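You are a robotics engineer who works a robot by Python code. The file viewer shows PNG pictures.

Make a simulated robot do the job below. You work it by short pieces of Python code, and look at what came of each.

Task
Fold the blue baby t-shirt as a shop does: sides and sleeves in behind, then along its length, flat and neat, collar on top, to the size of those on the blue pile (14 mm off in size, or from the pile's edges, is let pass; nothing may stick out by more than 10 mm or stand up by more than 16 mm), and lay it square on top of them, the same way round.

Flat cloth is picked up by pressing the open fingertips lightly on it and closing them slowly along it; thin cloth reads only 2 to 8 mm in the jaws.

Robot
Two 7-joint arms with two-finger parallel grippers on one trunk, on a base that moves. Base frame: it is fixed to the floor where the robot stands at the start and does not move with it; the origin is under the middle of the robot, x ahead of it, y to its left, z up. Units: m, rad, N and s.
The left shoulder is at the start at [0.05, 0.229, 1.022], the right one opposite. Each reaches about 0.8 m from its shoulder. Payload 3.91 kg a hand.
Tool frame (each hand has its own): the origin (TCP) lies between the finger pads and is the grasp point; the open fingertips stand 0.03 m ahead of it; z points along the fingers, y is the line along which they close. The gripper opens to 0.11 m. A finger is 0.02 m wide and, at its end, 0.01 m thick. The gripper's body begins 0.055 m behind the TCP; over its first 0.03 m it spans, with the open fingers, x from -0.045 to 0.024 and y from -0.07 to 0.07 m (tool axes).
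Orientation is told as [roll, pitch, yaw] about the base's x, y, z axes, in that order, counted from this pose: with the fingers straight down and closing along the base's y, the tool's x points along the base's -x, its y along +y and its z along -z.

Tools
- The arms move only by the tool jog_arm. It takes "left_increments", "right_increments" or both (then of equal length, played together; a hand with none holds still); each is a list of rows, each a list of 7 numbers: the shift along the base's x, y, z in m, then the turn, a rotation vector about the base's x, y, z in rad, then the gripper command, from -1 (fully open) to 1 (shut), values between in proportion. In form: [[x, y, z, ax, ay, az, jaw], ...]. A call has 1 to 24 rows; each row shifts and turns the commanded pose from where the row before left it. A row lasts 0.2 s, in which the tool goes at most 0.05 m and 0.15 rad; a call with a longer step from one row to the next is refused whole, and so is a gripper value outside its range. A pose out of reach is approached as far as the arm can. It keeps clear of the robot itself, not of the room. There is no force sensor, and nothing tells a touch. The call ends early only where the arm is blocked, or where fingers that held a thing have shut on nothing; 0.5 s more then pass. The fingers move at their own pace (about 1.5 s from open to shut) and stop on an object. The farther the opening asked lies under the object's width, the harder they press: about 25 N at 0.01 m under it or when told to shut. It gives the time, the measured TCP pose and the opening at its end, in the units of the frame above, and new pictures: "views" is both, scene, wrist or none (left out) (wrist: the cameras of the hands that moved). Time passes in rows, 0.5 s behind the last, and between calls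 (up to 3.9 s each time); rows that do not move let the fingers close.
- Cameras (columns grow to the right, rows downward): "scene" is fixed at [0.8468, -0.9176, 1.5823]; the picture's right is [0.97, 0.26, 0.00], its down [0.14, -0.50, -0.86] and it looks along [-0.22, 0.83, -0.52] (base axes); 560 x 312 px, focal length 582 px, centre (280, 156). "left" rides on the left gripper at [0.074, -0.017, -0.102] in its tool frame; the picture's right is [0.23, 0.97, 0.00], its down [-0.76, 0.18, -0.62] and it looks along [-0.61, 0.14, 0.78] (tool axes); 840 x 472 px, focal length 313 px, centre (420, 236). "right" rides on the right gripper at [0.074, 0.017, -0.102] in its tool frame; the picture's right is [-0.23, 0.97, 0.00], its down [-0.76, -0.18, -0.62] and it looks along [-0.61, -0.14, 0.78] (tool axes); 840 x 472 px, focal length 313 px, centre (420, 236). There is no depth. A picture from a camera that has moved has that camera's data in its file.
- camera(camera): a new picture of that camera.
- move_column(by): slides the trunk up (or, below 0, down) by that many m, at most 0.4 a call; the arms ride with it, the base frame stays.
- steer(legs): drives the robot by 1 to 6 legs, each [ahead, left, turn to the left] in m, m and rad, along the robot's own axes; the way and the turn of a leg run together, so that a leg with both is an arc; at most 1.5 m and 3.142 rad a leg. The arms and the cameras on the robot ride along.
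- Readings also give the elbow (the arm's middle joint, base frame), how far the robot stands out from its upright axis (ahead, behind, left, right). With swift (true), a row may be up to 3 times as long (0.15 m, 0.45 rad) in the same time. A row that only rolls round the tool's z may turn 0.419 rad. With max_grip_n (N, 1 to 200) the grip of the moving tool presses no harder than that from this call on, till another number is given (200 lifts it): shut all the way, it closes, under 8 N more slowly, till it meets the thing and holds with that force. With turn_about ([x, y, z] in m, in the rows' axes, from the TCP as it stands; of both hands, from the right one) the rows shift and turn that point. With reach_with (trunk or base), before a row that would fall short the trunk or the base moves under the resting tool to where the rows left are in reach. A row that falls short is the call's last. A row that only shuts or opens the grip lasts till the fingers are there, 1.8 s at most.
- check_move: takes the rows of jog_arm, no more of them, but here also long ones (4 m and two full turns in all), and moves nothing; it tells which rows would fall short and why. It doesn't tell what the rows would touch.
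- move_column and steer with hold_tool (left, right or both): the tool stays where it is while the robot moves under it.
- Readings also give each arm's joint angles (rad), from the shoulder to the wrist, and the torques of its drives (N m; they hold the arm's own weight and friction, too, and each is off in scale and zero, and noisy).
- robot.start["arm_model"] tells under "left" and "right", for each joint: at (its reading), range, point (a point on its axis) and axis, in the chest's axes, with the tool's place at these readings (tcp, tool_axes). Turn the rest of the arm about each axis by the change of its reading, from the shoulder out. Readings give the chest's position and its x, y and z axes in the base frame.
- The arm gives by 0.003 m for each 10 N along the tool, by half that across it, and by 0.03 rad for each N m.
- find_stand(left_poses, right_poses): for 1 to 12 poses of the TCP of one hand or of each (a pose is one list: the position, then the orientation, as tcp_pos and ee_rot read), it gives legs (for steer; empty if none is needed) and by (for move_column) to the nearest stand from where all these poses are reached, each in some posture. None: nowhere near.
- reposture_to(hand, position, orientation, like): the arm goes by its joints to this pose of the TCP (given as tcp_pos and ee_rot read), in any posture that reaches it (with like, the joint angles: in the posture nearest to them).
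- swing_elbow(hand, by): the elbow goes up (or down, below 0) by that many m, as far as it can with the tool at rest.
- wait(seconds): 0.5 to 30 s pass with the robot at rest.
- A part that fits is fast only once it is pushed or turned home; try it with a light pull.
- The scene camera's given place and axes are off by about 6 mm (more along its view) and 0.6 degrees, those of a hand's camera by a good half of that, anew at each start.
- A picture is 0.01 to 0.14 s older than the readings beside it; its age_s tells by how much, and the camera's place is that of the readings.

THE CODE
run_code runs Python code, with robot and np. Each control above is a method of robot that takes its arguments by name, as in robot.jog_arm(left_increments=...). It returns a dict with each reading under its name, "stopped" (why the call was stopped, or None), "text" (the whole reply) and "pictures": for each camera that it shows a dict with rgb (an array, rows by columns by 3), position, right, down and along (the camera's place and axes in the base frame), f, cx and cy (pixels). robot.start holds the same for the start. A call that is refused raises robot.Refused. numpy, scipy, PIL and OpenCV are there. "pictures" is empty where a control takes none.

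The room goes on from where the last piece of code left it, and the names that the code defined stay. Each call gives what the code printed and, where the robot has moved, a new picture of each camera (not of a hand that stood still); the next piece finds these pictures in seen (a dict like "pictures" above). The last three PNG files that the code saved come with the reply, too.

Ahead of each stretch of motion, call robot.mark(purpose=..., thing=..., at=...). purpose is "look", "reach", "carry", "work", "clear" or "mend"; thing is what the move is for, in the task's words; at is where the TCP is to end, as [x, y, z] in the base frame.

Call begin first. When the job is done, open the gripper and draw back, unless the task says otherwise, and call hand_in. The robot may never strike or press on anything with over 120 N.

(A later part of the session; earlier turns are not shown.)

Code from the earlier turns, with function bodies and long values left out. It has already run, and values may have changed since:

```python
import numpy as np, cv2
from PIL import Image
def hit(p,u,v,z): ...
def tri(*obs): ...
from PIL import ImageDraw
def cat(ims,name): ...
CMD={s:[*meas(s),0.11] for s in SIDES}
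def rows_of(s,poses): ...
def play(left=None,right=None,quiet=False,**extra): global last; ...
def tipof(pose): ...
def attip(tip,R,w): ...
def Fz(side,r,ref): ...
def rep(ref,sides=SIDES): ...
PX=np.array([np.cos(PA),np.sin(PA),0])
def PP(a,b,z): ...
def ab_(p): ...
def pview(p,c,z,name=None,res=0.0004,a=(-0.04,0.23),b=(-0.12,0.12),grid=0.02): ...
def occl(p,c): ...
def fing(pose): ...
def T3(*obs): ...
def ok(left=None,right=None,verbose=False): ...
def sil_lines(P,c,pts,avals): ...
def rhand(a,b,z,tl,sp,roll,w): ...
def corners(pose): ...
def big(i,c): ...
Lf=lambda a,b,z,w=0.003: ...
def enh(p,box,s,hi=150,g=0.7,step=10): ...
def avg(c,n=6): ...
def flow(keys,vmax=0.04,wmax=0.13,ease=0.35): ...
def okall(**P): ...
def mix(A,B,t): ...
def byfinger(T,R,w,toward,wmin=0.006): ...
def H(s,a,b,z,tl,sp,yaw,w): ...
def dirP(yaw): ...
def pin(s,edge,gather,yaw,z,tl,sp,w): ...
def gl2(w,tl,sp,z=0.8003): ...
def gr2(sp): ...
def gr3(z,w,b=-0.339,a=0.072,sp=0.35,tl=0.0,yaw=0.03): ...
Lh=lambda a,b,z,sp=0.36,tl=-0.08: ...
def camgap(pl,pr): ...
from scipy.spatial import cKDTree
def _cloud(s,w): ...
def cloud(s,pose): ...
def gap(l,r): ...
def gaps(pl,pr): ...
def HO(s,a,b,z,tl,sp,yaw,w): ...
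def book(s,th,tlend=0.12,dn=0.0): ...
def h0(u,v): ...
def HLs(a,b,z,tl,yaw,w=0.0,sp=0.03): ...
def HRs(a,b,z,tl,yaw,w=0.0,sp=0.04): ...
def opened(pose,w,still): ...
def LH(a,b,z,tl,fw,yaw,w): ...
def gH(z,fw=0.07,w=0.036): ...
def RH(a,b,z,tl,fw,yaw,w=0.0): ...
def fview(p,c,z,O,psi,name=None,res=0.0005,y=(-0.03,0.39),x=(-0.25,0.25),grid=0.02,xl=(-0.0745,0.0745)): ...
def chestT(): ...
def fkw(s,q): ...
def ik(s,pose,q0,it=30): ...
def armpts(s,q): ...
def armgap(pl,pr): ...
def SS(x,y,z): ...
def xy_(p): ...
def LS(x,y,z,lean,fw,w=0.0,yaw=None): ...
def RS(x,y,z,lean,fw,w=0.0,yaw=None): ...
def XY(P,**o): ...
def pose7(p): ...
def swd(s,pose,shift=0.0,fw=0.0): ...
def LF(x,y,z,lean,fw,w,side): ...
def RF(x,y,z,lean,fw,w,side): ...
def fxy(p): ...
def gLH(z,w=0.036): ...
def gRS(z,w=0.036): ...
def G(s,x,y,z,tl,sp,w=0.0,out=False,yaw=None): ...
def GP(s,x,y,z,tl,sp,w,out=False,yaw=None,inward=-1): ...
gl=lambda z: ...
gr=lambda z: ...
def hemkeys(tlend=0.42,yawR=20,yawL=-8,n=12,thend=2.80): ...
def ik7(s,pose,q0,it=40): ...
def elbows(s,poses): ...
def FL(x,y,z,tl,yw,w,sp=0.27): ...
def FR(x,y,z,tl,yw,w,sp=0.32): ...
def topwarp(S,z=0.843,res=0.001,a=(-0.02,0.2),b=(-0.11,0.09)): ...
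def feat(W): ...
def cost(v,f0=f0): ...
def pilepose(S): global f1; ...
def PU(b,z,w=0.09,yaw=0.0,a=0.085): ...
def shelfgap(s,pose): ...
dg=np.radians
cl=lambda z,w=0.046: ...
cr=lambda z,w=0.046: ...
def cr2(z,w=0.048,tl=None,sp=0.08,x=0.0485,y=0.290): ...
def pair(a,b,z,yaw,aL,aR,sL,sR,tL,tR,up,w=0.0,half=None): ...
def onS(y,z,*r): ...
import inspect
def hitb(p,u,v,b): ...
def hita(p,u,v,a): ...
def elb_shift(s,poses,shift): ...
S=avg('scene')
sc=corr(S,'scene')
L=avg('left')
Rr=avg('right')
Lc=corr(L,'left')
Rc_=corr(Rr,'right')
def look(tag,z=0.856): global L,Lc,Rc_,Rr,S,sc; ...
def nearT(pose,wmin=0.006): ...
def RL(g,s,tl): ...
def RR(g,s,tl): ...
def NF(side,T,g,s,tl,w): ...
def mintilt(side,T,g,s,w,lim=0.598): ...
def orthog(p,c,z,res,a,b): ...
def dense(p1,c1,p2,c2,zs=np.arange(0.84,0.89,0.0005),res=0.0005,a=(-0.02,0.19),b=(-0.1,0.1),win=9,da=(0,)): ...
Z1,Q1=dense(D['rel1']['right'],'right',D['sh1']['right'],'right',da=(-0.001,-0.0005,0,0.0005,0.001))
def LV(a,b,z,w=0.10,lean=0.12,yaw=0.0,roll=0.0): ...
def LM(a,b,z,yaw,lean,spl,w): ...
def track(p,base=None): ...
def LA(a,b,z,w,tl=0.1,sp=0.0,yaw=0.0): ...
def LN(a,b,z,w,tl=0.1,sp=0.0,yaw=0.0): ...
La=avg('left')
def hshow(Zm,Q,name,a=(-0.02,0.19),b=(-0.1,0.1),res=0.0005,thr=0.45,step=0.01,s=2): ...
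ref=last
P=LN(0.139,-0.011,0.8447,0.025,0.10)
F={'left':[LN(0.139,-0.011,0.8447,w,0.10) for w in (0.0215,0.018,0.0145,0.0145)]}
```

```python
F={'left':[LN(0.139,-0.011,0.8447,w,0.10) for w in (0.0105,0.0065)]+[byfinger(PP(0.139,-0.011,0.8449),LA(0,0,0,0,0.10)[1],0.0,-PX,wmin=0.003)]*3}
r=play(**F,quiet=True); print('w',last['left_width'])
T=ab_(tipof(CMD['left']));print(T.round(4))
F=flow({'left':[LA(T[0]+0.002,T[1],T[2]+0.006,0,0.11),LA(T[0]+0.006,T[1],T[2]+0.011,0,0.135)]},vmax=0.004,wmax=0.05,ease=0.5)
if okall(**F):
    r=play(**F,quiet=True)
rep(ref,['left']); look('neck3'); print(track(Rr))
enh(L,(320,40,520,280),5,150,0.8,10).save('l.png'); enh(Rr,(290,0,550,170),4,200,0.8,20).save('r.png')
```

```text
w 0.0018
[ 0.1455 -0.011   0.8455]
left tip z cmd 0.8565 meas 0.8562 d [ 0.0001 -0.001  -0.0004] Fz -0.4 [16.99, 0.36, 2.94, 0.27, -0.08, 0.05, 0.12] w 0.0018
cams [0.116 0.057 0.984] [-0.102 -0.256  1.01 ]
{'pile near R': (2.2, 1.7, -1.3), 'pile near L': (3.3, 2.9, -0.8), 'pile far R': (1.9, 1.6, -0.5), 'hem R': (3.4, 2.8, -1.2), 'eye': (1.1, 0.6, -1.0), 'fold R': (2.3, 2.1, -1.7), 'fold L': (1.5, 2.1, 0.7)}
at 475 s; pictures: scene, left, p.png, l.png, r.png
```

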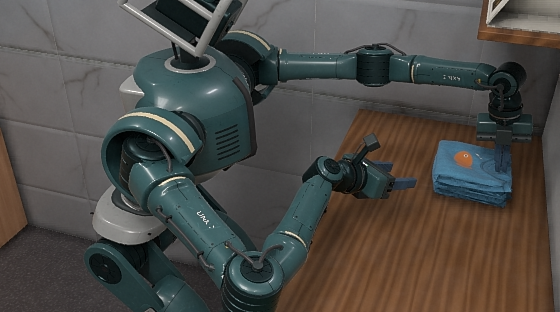

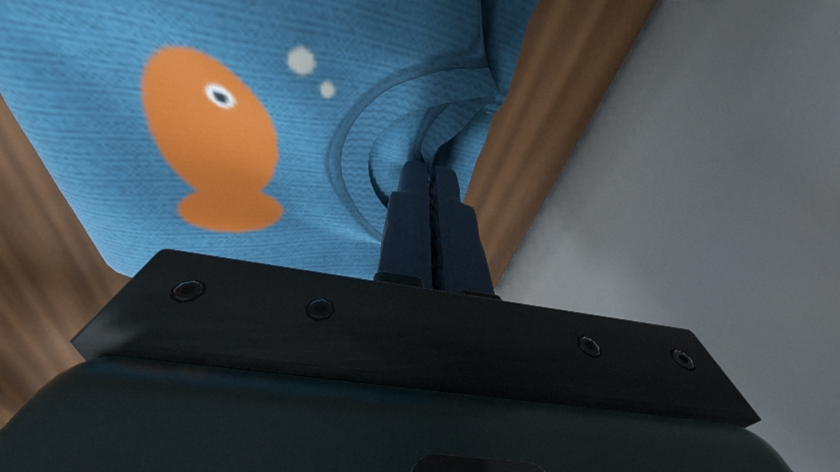

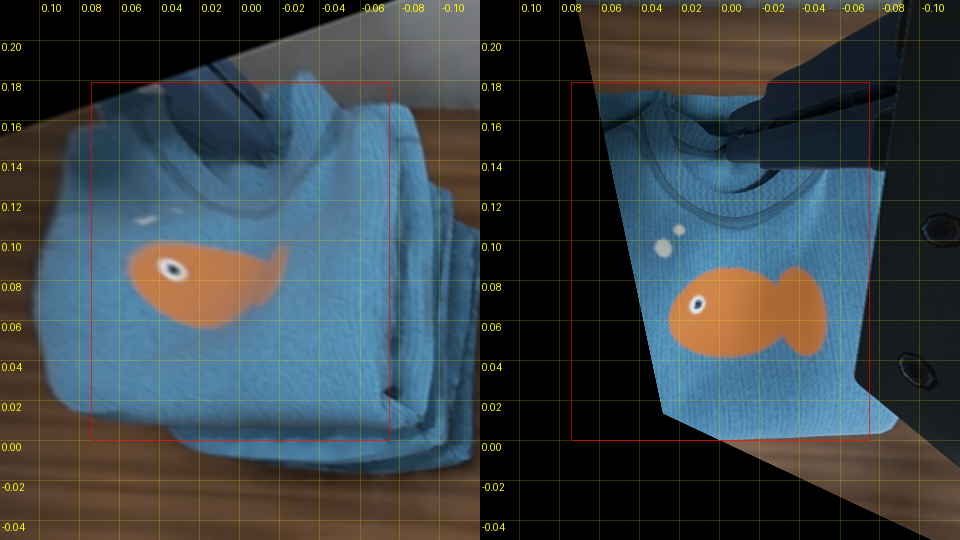

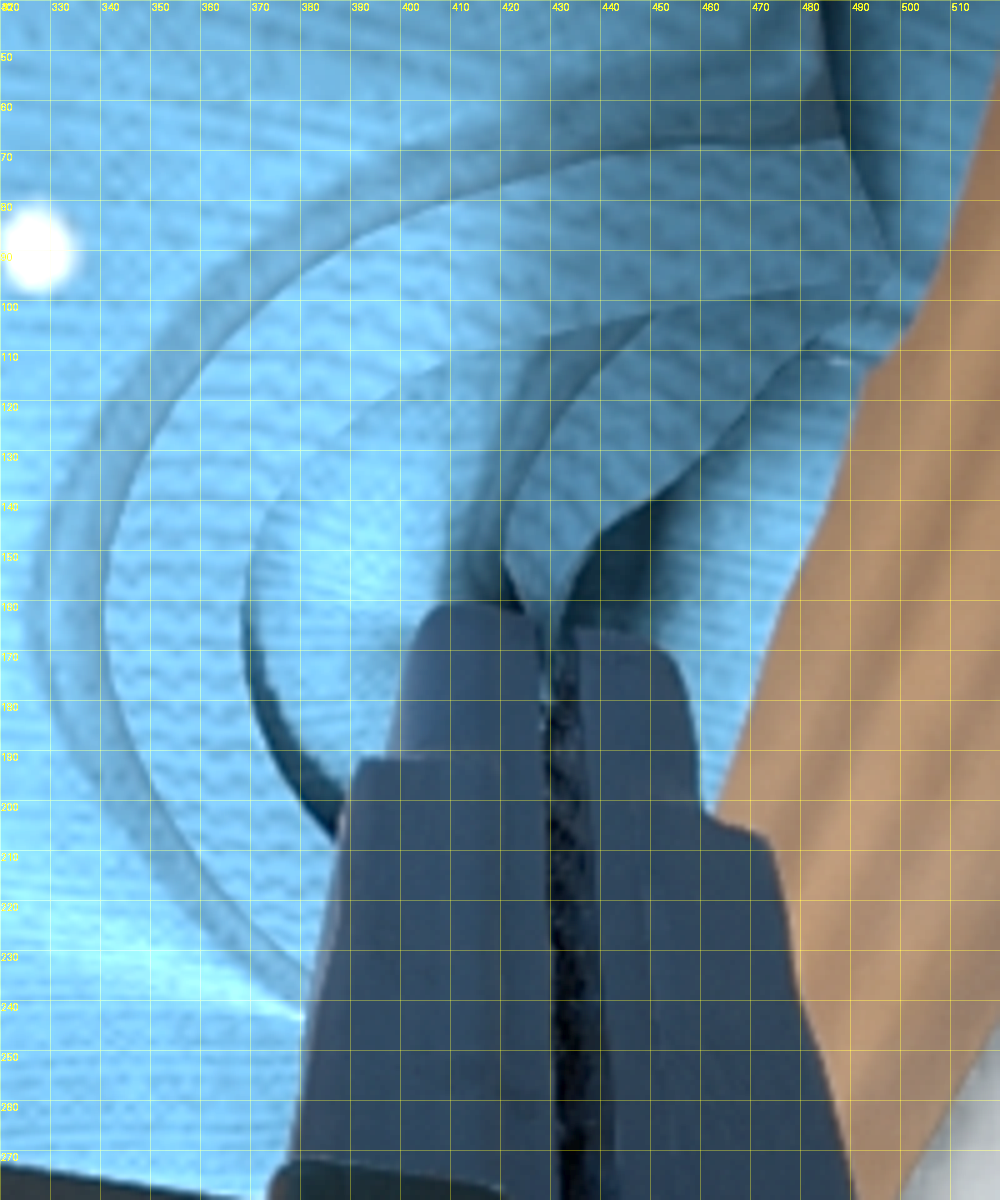

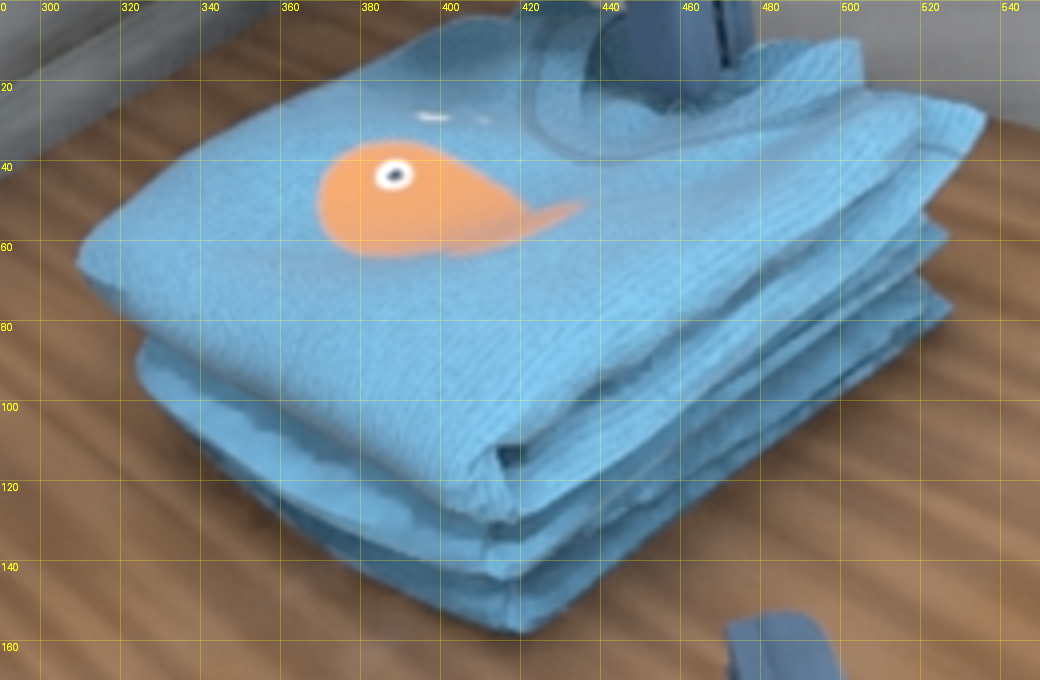

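```python
RB2=Rr; L0=L
TR={'pile near R':((418,150),0.81),'pile near L':((330,93),0.825),'pile far R':((523,77),0.81),'hem R':((532,30),0.853),'eye':((389,43),0.866),'fold R':((414,118),0.856),'fold L':((314,65),0.858)}
P=LA(0.1625,-0.010,0.864,0,0.2);print(swd('left',P),shelfgap('left',P))
F=flow({'left':[P]},vmax=0.004,wmax=0.05,ease=0.5)
if okall(**F):
    r=play(**F,quiet=True)
rep(ref,['left']); look('neck4'); print(track(Rr,RB2))
cat([pview(L0,'left',0.853,None,res=0.0004,a=(-0.01,0.21),b=(-0.1,0.08)),pview(L,'left',0.853,None,res=0.0004,a=(-0.01,0.21),b=(-0.1,0.08))],'p.png')
enh(Rr,(290,0,550,170),4,200,0.8,20).save('r.png')
```

```text
0.5885532264971585 0.044146227218668344
left tip z cmd 0.8640 meas 0.8637 d [ 0.0004 -0.0005 -0.0003] Fz -1.3 [17.62, -0.45, 3.28, -0.3, -0.08, 0.13, 0.06] w 0.0018
cams [0.119 0.059 0.99 ] [-0.102 -0.256  1.01 ]
{'pile near R': (0.1, -0.0, -0.1), 'pile near L': (0.0, -0.2, -0.3), 'pile far R': (0.0, 0.0, 0.0), 'hem R': (-0.5, -0.1, 0.5), 'eye': (6.0, 3.7, -4.4), 'fold R': (5.1, 2.2, -6.7), 'fold L': (3.3, 0.8, -4.4)}
at 476 s; pictures: scene, left, s.png, p.png, r.png
```

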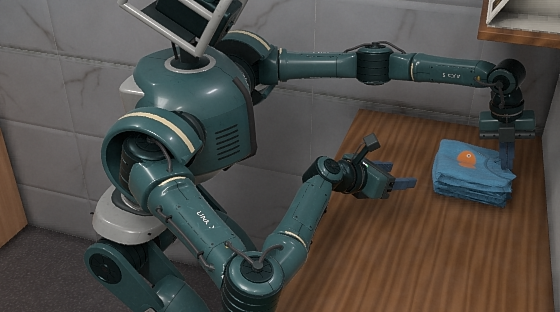

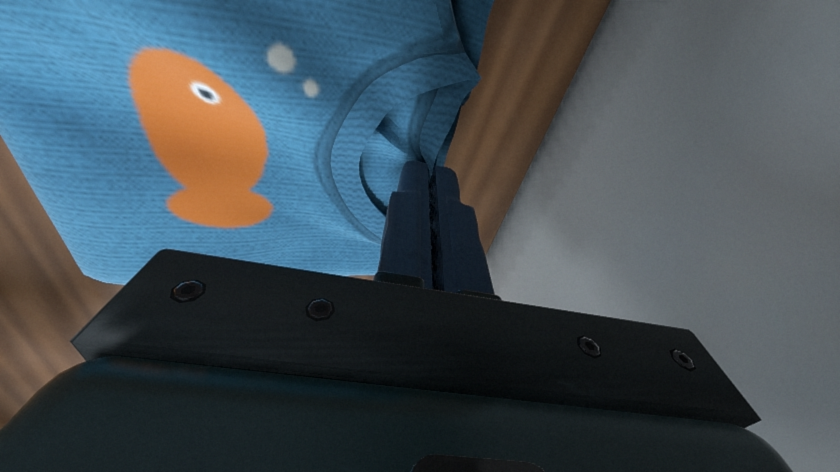

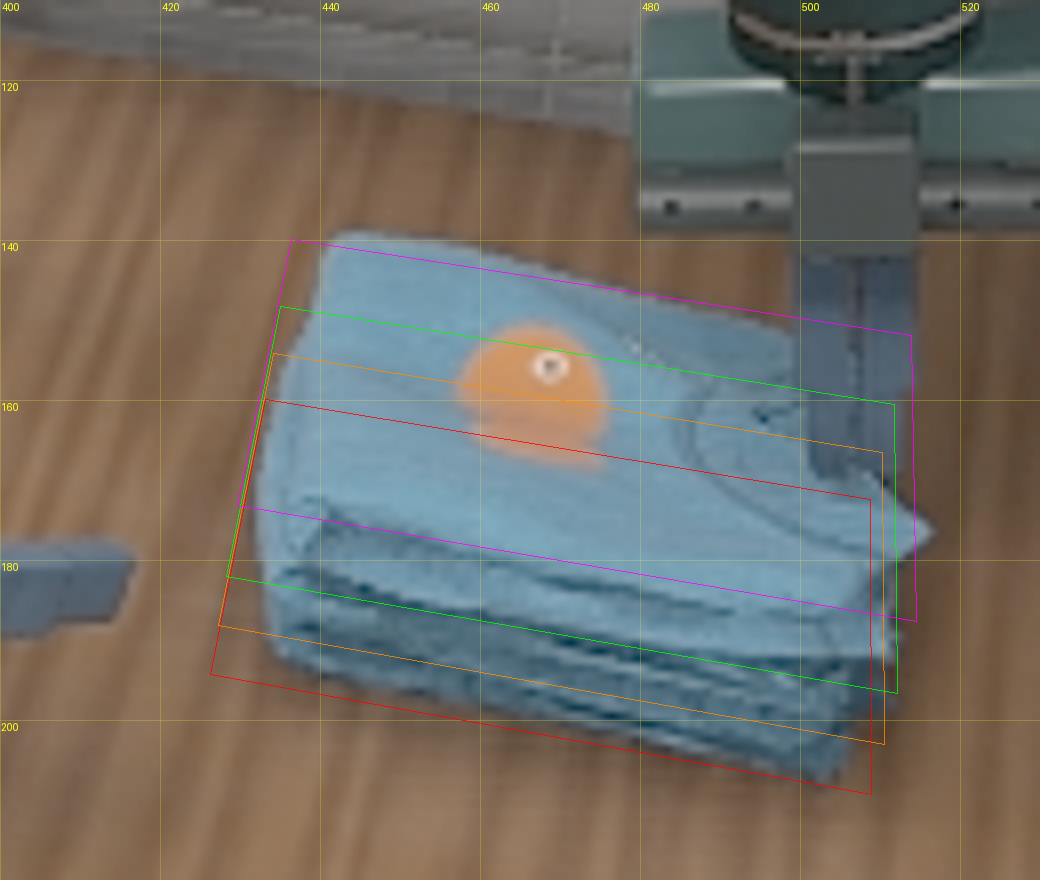

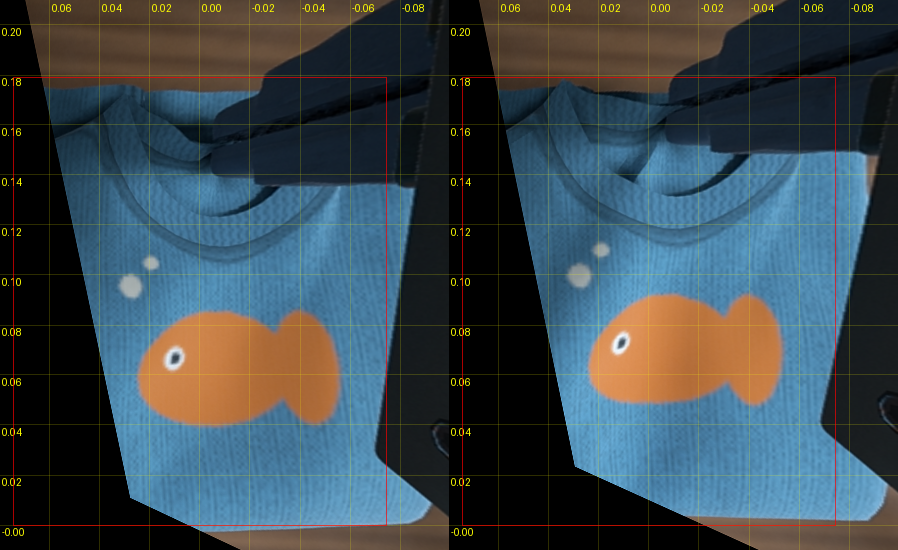

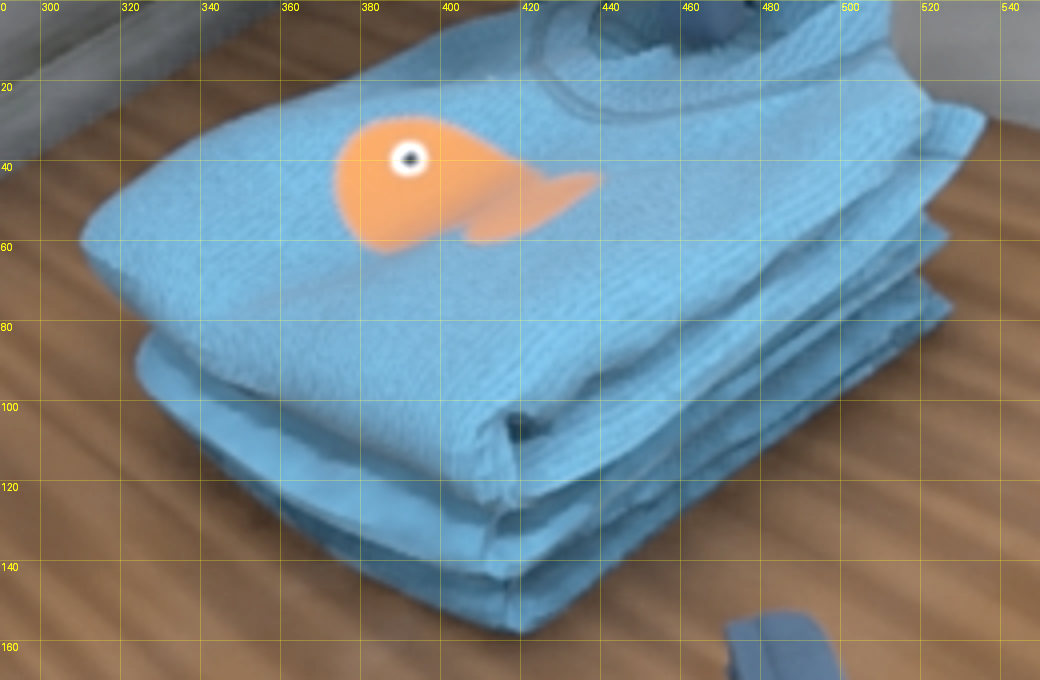

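```python
L0=L
P=LA(0.1725,-0.009,0.866,0,0.24);print(swd('left',P),shelfgap('left',P))
F=flow({'left':[P]},vmax=0.004,wmax=0.05,ease=0.5)
if okall(**F):
    r=play(**F,quiet=True)
rep(ref,['left']); look('neck5'); print(track(Rr,RB2))
cat([pview(L0,'left',0.856,None,res=0.0004,a=(-0.01,0.21),b=(-0.1,0.08)),pview(L,'left',0.856,None,res=0.0004,a=(-0.01,0.21),b=(-0.1,0.08))],'p.png')
enh(Rr,(290,0,550,170),4,200,0.8,20).save('r.png')
```

```text
0.5899535266566397 0.04285678634877432
left tip z cmd 0.8660 meas 0.8654 d [ 0.0001 -0.0015 -0.0005] Fz -0.6 [17.31, 0.08, 2.78, 0.08, -0.21, 0.06, 0.16] w 0.0018
cams [0.124 0.059 0.99 ] [-0.102 -0.256  1.01 ]
{'pile near R': (0.1, 0.1, -0.1), 'pile near L': (0.8, 0.3, -0.7), 'pile far R': (0.0, 0.0, 0.0), 'hem R': (-0.6, 0.3, 1.2), 'eye': (14.7, 10.1, -9.3), 'fold R': (10.2, 6.7, -10.5), 'fold L': (9.3, 3.4, -10.5)}
at 478 s; pictures: scene, left, s.png, p.png, r.png
```

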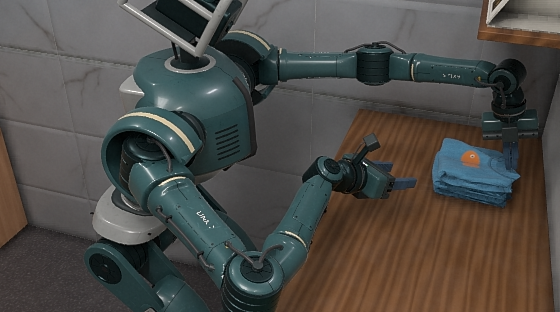

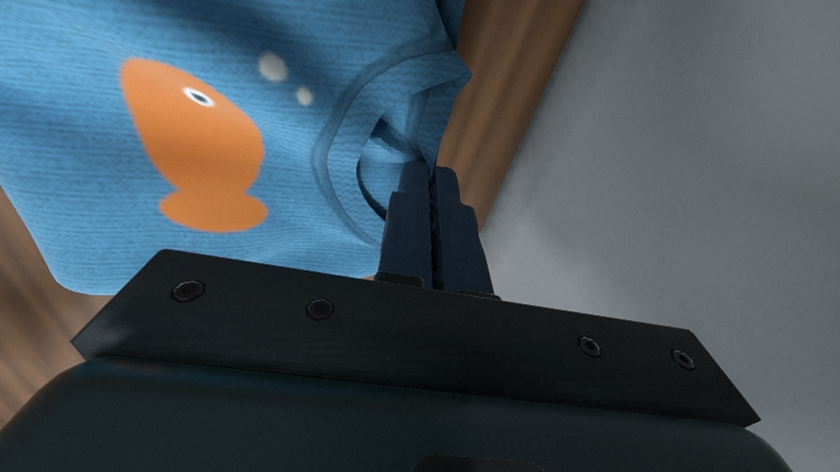

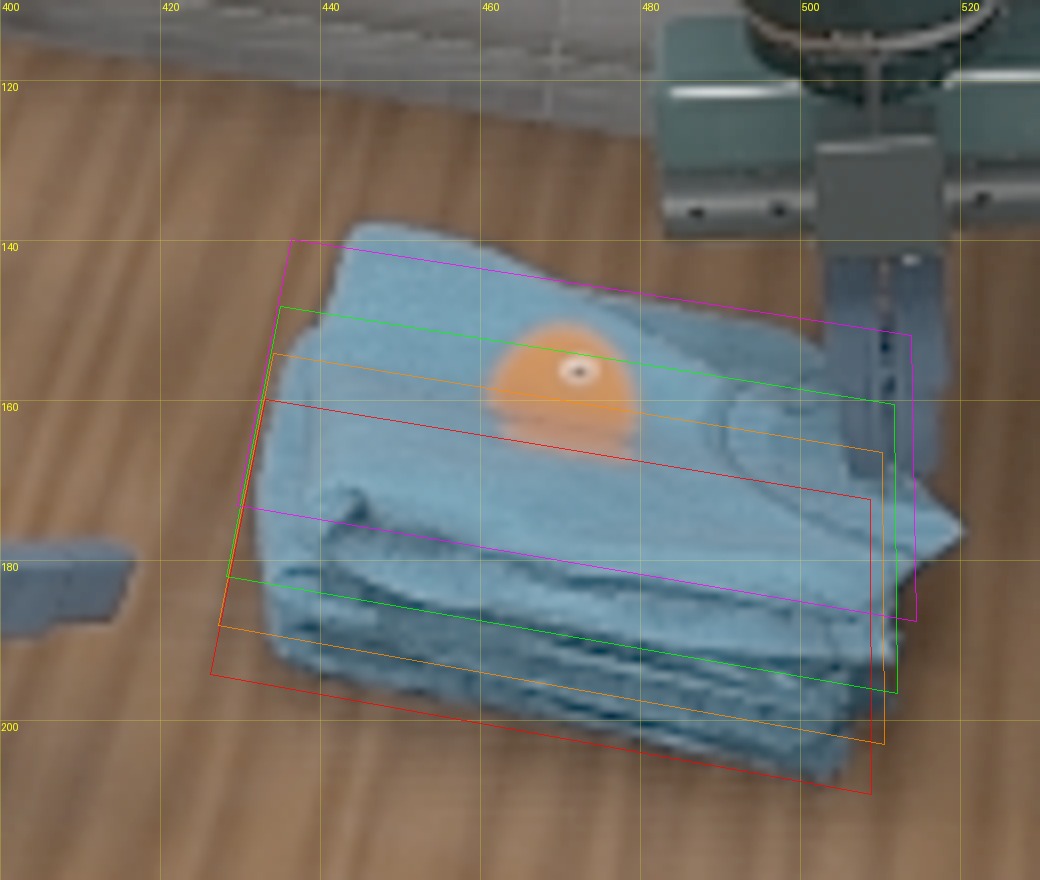

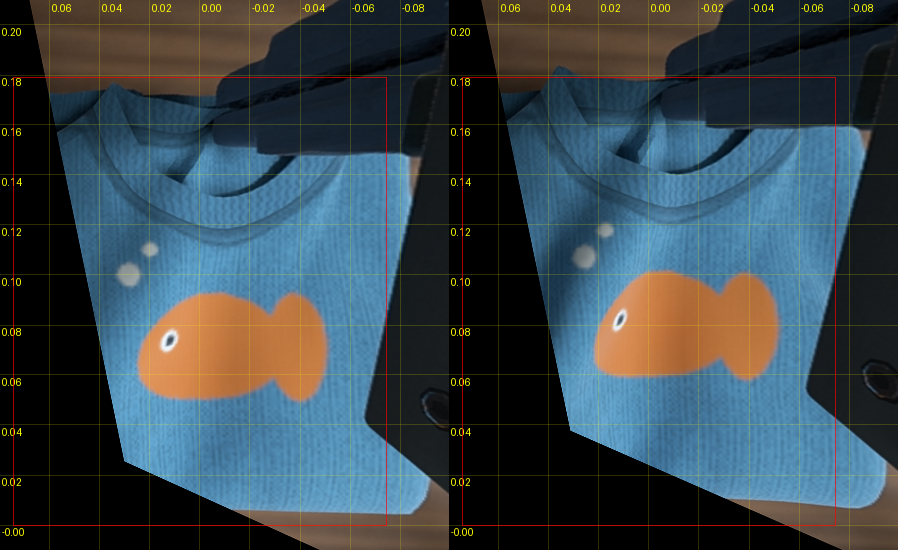

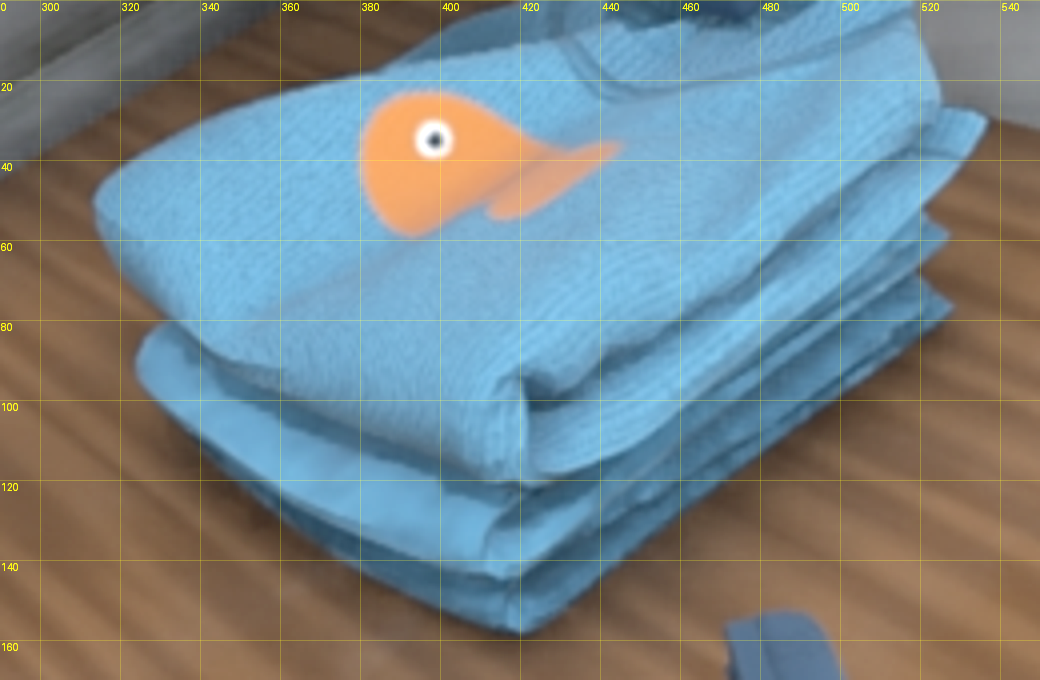

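```python
L0=L
P=LA(0.1805,-0.009,0.865,0,0.27);print(swd('left',P),shelfgap('left',P),np.array([ab_(x) for x in cloud('left',P)[::5]])[:,0].max())
F=flow({'left':[P]},vmax=0.004,wmax=0.05,ease=0.5)
if okall(**F):
    r=play(**F,quiet=True)
rep(ref,['left']); look('neck6'); print(track(Rr,RB2))
cat([pview(L0,'left',0.856,None,res=0.0004,a=(-0.01,0.21),b=(-0.1,0.08)),pview(L,'left',0.856,None,res=0.0004,a=(-0.01,0.21),b=(-0.1,0.08))],'p.png')
enh(Rr,(290,0,550,170),4,200,0.8,20).save('r.png')
```

```text
0.5912952985108242 0.04471330477396185 0.22625556152342788
left tip z cmd 0.8650 meas 0.8643 d [-0.0003 -0.0006 -0.0007] Fz -1.2 [17.6, -0.5, 3.17, -0.21, -0.08, -0.14, 0.07] w 0.0018
cams [0.127 0.06  0.987] [-0.102 -0.256  1.01 ]
{'pile near R': (0.1, -0.0, -0.1), 'pile near L': (0.5, 0.2, -0.4), 'pile far R': (-0.1, -0.1, -0.0), 'hem R': (-0.8, 0.2, 1.3), 'eye': (10.3, 10.4, -1.6), 'fold R': (-12.2, -12.6, 6.6), 'fold L': (13.1, 7.6, -10.5)}
at 479 s; pictures: scene, left, s.png, p.png, r.png
```

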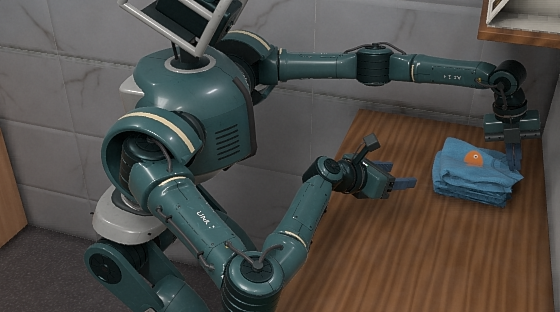

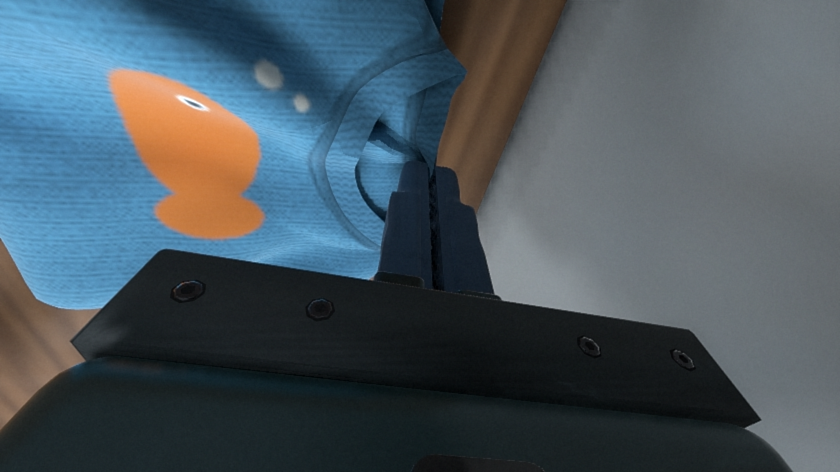

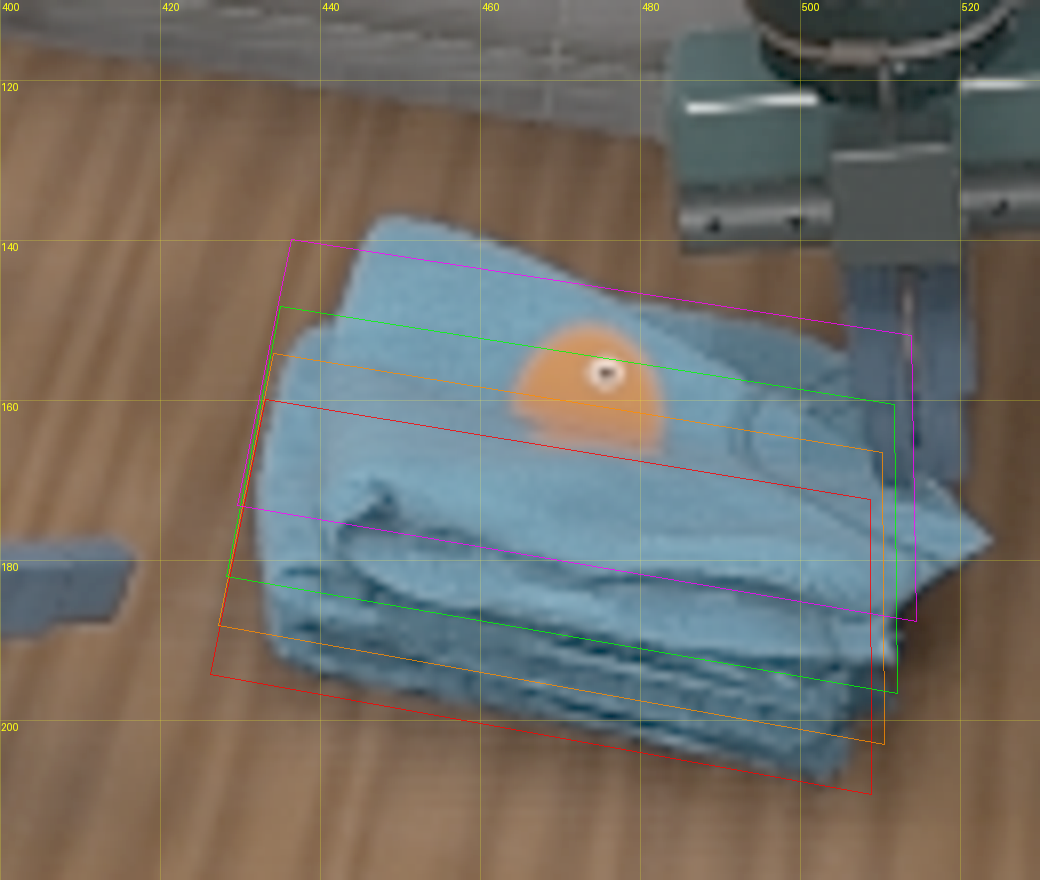

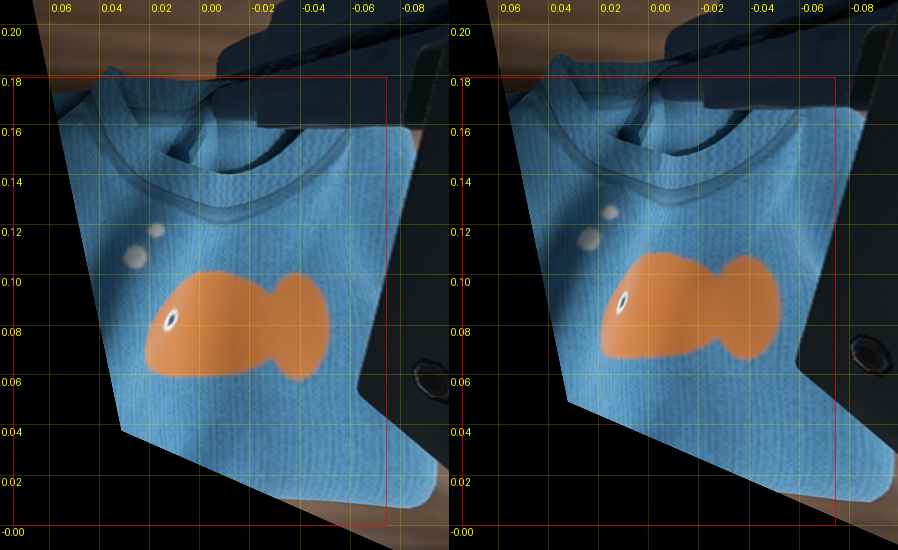

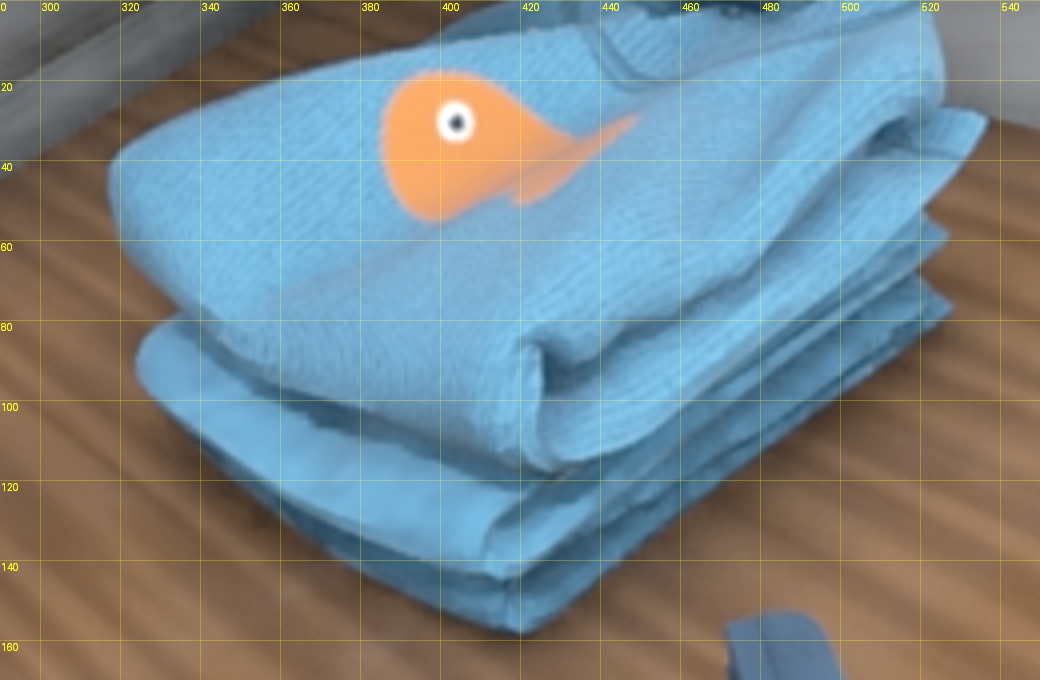

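```python
def RP1(a,b,z,w=0.11,sp=1.48,yaw=0.0): return H('right',a,b,z,0.0,sp,dg(-90)+yaw,w)
KR=[H('right',-0.045,-0.085,0.905,0,1.35,dg(-62),0.085),RP1(-0.005,-0.012,0.905,0.108,1.45,dg(6)),RP1(0.040,-0.003,0.902)]
F=flow({'right':KR},vmax=0.025,wmax=0.11,ease=0.7)
Pd=RP1(0.042,-0.003,0.858)
allp=F['right']+[Pd]
print(len(allp),ok(right=allp))
print(np.round([gap(CMD['left'],p) for p in allp],3))
print(armgap([CMD['left']]*len(allp),allp))
print(elbows('right',allp)[[0,4,8,-2,-1]],[round(swd('right',p),3) for p in allp[-2:]])
for p in allp[-2:]:
    C=np.array([ab_(x) for x in cloud('right',p)]);print(C.max(0).round(3),C.min(0).round(3))
    A=armpts('left',last['left_joint angles']);print('right hand to left arm axis',cKDTree(A).query(cloud('right',p))[0].min().round(3))
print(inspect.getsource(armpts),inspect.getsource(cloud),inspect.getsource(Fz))
print([ab_(x).round(3) for x in fkw('left',last['left_joint angles'])[2]])
```

```text
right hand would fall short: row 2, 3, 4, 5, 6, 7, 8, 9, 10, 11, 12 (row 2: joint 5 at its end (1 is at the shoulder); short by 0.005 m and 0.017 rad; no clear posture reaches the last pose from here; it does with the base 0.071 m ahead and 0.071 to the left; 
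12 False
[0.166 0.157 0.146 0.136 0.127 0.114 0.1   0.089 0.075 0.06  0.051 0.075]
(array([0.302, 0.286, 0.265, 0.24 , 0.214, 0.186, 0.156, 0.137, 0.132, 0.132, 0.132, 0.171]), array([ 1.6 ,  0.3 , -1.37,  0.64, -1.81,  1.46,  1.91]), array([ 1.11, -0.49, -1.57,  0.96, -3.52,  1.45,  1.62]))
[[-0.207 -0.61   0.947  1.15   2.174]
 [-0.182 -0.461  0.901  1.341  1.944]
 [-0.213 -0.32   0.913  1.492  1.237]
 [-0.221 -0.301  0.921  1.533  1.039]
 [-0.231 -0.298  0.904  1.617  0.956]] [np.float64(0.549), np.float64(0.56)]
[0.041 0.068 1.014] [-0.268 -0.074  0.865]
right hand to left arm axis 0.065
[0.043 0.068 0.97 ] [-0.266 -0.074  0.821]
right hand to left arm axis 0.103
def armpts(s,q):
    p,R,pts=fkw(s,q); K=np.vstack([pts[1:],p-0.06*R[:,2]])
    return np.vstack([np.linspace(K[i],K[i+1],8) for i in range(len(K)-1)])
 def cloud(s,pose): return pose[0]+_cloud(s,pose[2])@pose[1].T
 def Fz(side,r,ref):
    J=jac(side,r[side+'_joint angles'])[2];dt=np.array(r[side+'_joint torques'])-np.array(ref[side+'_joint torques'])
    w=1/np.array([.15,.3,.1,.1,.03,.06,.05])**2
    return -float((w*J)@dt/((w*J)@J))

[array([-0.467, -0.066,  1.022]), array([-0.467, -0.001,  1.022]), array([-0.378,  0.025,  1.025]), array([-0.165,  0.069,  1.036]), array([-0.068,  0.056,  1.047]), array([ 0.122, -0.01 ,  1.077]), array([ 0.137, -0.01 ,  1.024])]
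at 479 s; pictures: scene
```

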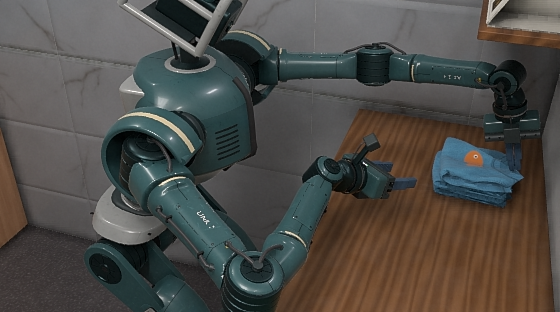

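```python
AL=armpts('left',last['left_joint angles']);tAL=cKDTree(AL)
def rinfo(K):
    F=flow({'right':K},vmax=0.03,wmax=0.12,ease=0.5)
    kw={'right_increments':rows_of('right',F['right'])}
    idx=F['right']
    t=robot.check_move(right_increments=rows_of('right',idx[:24]))['text'] if len(idx)<=24 else 'long'
    return F,t[:150],min(tAL.query(cloud('right',p))[0].min() for p in idx).round(3),min(gap(CMD['left'],p) for p in idx)
for sp in (0.7,0.85,1.0,1.15,1.3):
    K=[H('right',-0.03,-0.07,0.9,0,(1.25+sp)/2,dg(-65),0.09),RP1(0.02,-0.003,0.897,sp=sp),RP1(0.026,-0.003,0.858,sp=sp)]
    F,t,d,g=rinfo(K);print(sp,t,d,round(g,3),armgap([CMD['left']]*3,K))
```

```text
0.7 right hand would fall short: row 8 (row 8: joint 2 at its end (1 is at the shoulder); short by 0.015 m and 0.122 rad; no clear posture reaches the las 0.015 0.06 (array([0.188, 0.065, 0.069]), array([ 1.6 ,  0.3 , -1.37,  0.64, -1.81,  1.46,  1.91]), array([ 1.44, -0.53, -1.35,  0.81, -2.53,  1.5 ,  1.29]))
0.85 right hand would fall short: row 8, 9, 10 (row 8: joint 2 at its end (1 is at the shoulder); short by 0.008 m and 0.07 rad; no clear posture reaches t 0.017 0.066 (array([0.192, 0.07 , 0.079]), array([ 1.6 ,  0.3 , -1.37,  0.64, -1.81,  1.46,  1.91]), array([ 1.37, -0.5 , -1.38,  0.93, -2.72,  1.52,  1.36]))
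1.0 right hand would fall short: row 7, 8 (row 7: joint 2 at its end (1 is at the shoulder); short by 0.009 m and 0.052 rad; no clear posture reaches the  0.011 0.067 (array([0.197, 0.076, 0.094]), array([ 1.6 ,  0.3 , -1.37,  0.64, -1.81,  1.46,  1.91]), array([ 1.29, -0.49, -1.41,  1.01, -2.93,  1.53,  1.42]))
1.15 right hand would fall short: row 2, 3, 4, 5, 6, 7, 8, 9 (row 2: joint 5 at its end (1 is at the shoulder); short by 0.016 m and 0.07 rad; no clear pos 0.011 0.068 (array([0.201, 0.084, 0.112]), array([ 1.6 ,  0.3 , -1.37,  0.64, -1.81,  1.46,  1.91]), array([ 1.21, -0.48, -1.45,  1.05, -3.13,  1.53,  1.46]))
1.3 right hand would fall short: row 2, 3, 4, 5, 6, 7, 8, 9 (row 2: joint 5 at its end (1 is at the shoulder); short by 0.021 m and 0.087 rad; no clear po 0.031 0.07 (array([0.205, 0.104, 0.136]), array([ 1.6 ,  0.3 , -1.37,  0.64, -1.81,  1.46,  1.91]), array([ 1.13, -0.47, -1.48,  1.06, -3.35,  1.52,  1.5 ]))
at 479 s; pictures: scene
```

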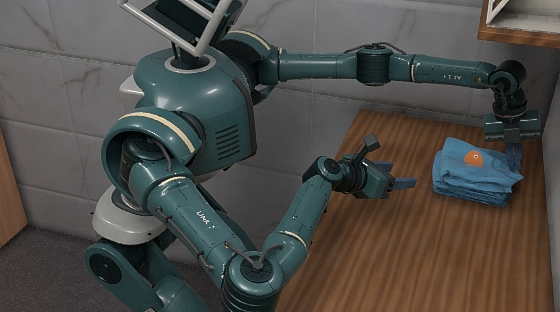

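```python
for nm,obs in (('R lower',[(sc,442,179),(Rc_,424,114)]),('R upper',[(sc,446.5,170.5),(Rc_,423,86)]),('L upper',[(sc,447,137.5),(Rc_,320,38)])):
    X,e=tri(*obs);print(nm,ab_(X).round(4),np.round(e,4))
print(ab_(hit(Lc,38,298,0.868)).round(4))
enh(S,(420,120,480,200),13,200,0.9,10).save('s.png')
def RE(a,b,z,sp,yaw=-8,w=0.01,tl=0.0):
    """pose with the lowest tip edge's middle at (a,b,z)"""
    R=H('right',0,0,0,tl,sp,dg(yaw),w)[1]; return attip(PP(a,b,z)+R[:,0]*0.01,R,w)
for sp,b in ((1.35,-0.058),(1.2,-0.062),(1.05,-0.064),(1.0,0.064)):
    K=[RE(0.005,min(b,-0.1)-0.02,0.895,(sp+1.25)/2,-20,0.03),RE(0.027,b,0.888,sp),RE(0.027,b,0.85,sp)]
    F,t,d,g=rinfo(K);print(sp,b,t,d,round(g,3),armgap([CMD['left']]*3,K))
```

```text
R lower [ 0.0286 -0.078   0.851 ] [0.0018 0.0018]
R upper [ 0.0345 -0.0762  0.8727] [0.0008 0.0008]
L upper [0.0231 0.0454 0.8875] [0.0008 0.0008]
[ 0.0206 -0.0743  0.868 ]
1.35 -0.058 every row is in reach 0.125 0.044 (array([0.262, 0.198, 0.208]), array([ 1.6 ,  0.3 , -1.37,  0.64, -1.81,  1.46,  1.91]), array([ 1.68,  0.14, -2.14,  1.26, -2.32, -0.47,  0.9 ]))
1.2 -0.062 every row is in reach 0.125 0.044 (array([0.258, 0.194, 0.202]), array([ 1.6 ,  0.3 , -1.37,  0.64, -1.81,  1.46,  1.91]), array([ 1.91, -0.03, -2.47,  1.28, -2.02, -0.56,  0.91]))
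1.05 -0.064 every row is in reach 0.125 0.044 (array([0.254, 0.187, 0.195]), array([ 1.6 ,  0.3 , -1.37,  0.64, -1.81,  1.46,  1.91]), array([ 2.1 , -0.29, -2.81,  1.25, -1.78, -0.74,  1.03]))
1.0 0.064 right hand would fall short: row 11, 12 (row 11: the arm would meet the other arm; short by 0.004 m and 0.0 rad; another posture of the arm reaches th 0.018 0.0 (array([0.252, 0.115, 0.146]), array([ 1.6 ,  0.3 , -1.37,  0.64, -1.81,  1.46,  1.91]), array([ 1.91, -0.6 , -2.91,  0.72, -1.98, -0.69,  1.55]))
at 479 s; pictures: scene, s.png
```

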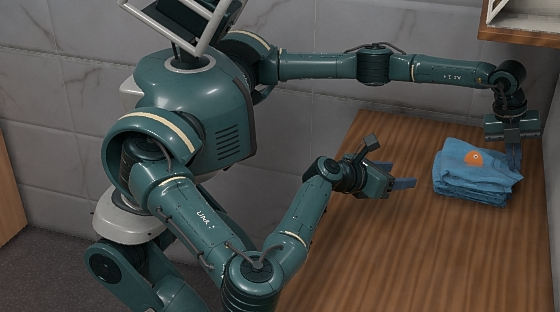

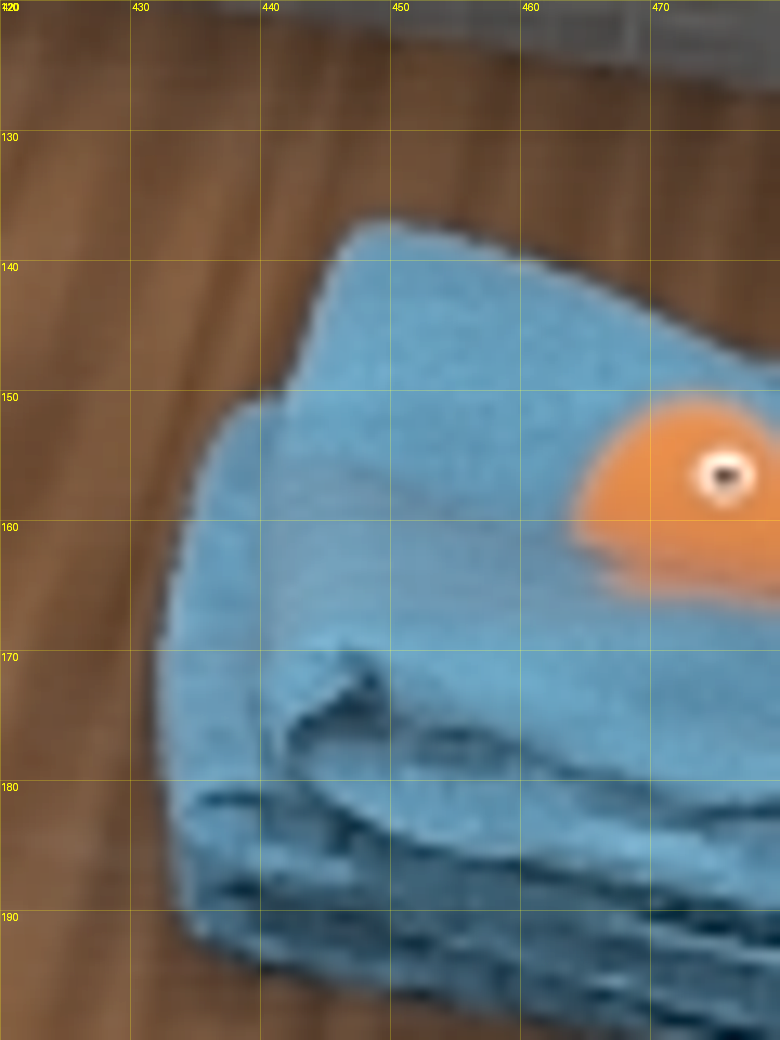

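```python
def qpath(s,poses):
    q=last[s+'_joint angles'];o=[]
    for p in poses:
        q,e=ik7(s,p,q);o.append(np.r_[q,ab_(fkw(s,q)[2][3])])
    return np.round(o,2)
for sp,yaw,a,b in ((1.35,-8,0.027,-0.058),(1.3,-25,0.031,-0.057),(1.4,-30,0.033,-0.056),(1.3,-38,0.034,-0.058),(1.45,-38,0.036,-0.056)):
    K=[RE(-0.005,-0.105,0.893,(sp+1.25)/2,(yaw-40)/2,0.03),RE(a,b,0.884,sp,yaw),RE(a,b,0.85,sp,yaw)]
    F,t,d,g=rinfo(K);print(sp,yaw,t,d,round(g,3));print(qpath('right',F['right'])[::2])
```

```text
1.35 -8 every row is in reach 0.126 0.045
[[ 1.34  0.59 -1.51  2.09 -2.76  0.64  1.06 -0.21 -0.62  0.96]
 [ 1.5   0.47 -1.67  1.79 -2.53  0.24  0.9  -0.18 -0.58  1.  ]
 [ 1.75  0.18 -2.09  1.35 -2.33 -0.37  0.95 -0.16 -0.5   1.07]
 [ 1.66  0.14 -2.12  1.26 -2.36 -0.46  0.92 -0.16 -0.49  1.04]]
1.3 -25 every row is in reach 0.125 0.044
[[ 1.33  0.58 -1.5   2.11 -2.78  0.71  1.09 -0.21 -0.61  0.96]
 [ 1.39  0.45 -1.55  1.88 -2.68  0.52  1.01 -0.19 -0.58  0.97]
 [ 1.5   0.27 -1.69  1.55 -2.5   0.21  0.9  -0.17 -0.53  1.  ]
 [ 1.41  0.26 -1.69  1.5  -2.56  0.16  0.87 -0.17 -0.52  0.97]]
1.4 -30 every row is in reach 0.126 0.044
[[ 1.31  0.58 -1.49  2.11 -2.81  0.72  1.1  -0.21 -0.61  0.95]
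 [ 1.31  0.45 -1.5   1.9  -2.82  0.56  1.07 -0.19 -0.58  0.95]
 [ 1.31  0.28 -1.51  1.59 -2.82  0.32  1.03 -0.18 -0.53  0.94]
 [ 1.2   0.26 -1.49  1.54 -2.91  0.25  1.   -0.18 -0.52  0.91]]
1.3 -38 every row is in reach 0.127 0.044
[[ 1.32  0.57 -1.49  2.12 -2.8   0.75  1.11 -0.2  -0.61  0.96]
 [ 1.33  0.42 -1.49  1.92 -2.79  0.69  1.09 -0.18 -0.57  0.96]
 [ 1.34  0.24 -1.51  1.64 -2.79  0.56  1.06 -0.17 -0.52  0.95]
 [ 1.25  0.23 -1.51  1.6  -2.89  0.52  1.07 -0.18 -0.51  0.93]]
1.45 -38 every row is in reach 0.127 0.044
[[ 1.3   0.57 -1.48  2.12 -2.84  0.74  1.12 -0.21 -0.61  0.95]
 [ 1.26  0.42 -1.46  1.92 -2.92  0.65  1.13 -0.19 -0.57  0.93]
 [ 1.18  0.24 -1.42  1.64 -3.07  0.49  1.14 -0.18 -0.52  0.91]
 [ 1.07  0.23 -1.39  1.58 -3.19  0.42  1.15 -0.2  -0.51  0.88]]
at 479 s; pictures: scene
```

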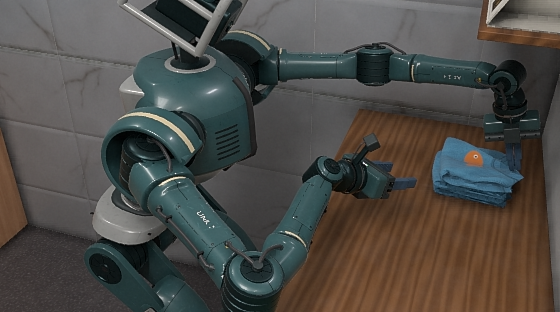

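```python
SPR,YR=1.33,-32
K=[RE(-0.005,-0.105,0.893,1.29,-36,0.025),RE(0.031,-0.059,0.883,SPR,YR,0.012),RE(0.034,-0.056,0.872,SPR,YR,0.012)]
F=flow({'right':K},vmax=0.022,wmax=0.1,ease=0.8)
robot.mark(purpose='work',thing='fold of the blue baby t-shirt, right corner, pressed flat',at=[float(x) for x in RE(0.034,-0.056,0.85,SPR,YR,0.012)[0]])
if okall(**F):
    r=play(**F,quiet=True); refR=last; Rh=avg('right')
    F=flow({'right':[RE(0.034,-0.056,0.855,SPR,YR,0.012)]},vmax=0.006,wmax=0.1,ease=0.7)
    r=play(**F); rep(refR,['right']); look('pressR0')
    enh(Rr,(200,0,640,280),3,200,0.8,20).save('r.png')
```

```text
t 482.1 stopped None base [0.3658, 0.0837, -0.064] chest [0.363, 0.0856, 1.0207] out [0.73, 0.3, 0.36, 0.34]
left [1.0644, 0.2656, 0.8936] [0.267, 0.005, -1.634] w 0.0018 elb [0.7331, 0.3641, 1.035]
   q [1.606, 0.293, -1.375, 0.635, -1.808, 1.468, 1.899] tau [17.44, -0.28, 3.06, 0.03, -0.17, -0.07, 0.13]
right [0.9077, 0.2065, 0.8712] [0.037, 1.334, -2.141] w 0.0095 elb [0.677, -0.218, 0.9032]
   q [1.162, 0.241, -1.386, 1.557, -2.628, 0.389, 0.672] tau [10.26, -2.68, 9.06, 3.15, -0.09, -0.57, -0.01]
right meas-cmd [-0.0006  0.0007 -0.0007] [-0.002 -0.009  0.01 ]
right tip z cmd 0.8647 meas 0.8642 d [-0.0006  0.0007 -0.0007] Fz 0.6 [10.26, -2.68, 9.06, 3.15, -0.09, -0.57, -0.01] w 0.0095
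cams [0.127 0.06  0.987] [-0.008 -0.159  0.966]
at 482 s; pictures: scene, right, s.png, p.png, r.png
```

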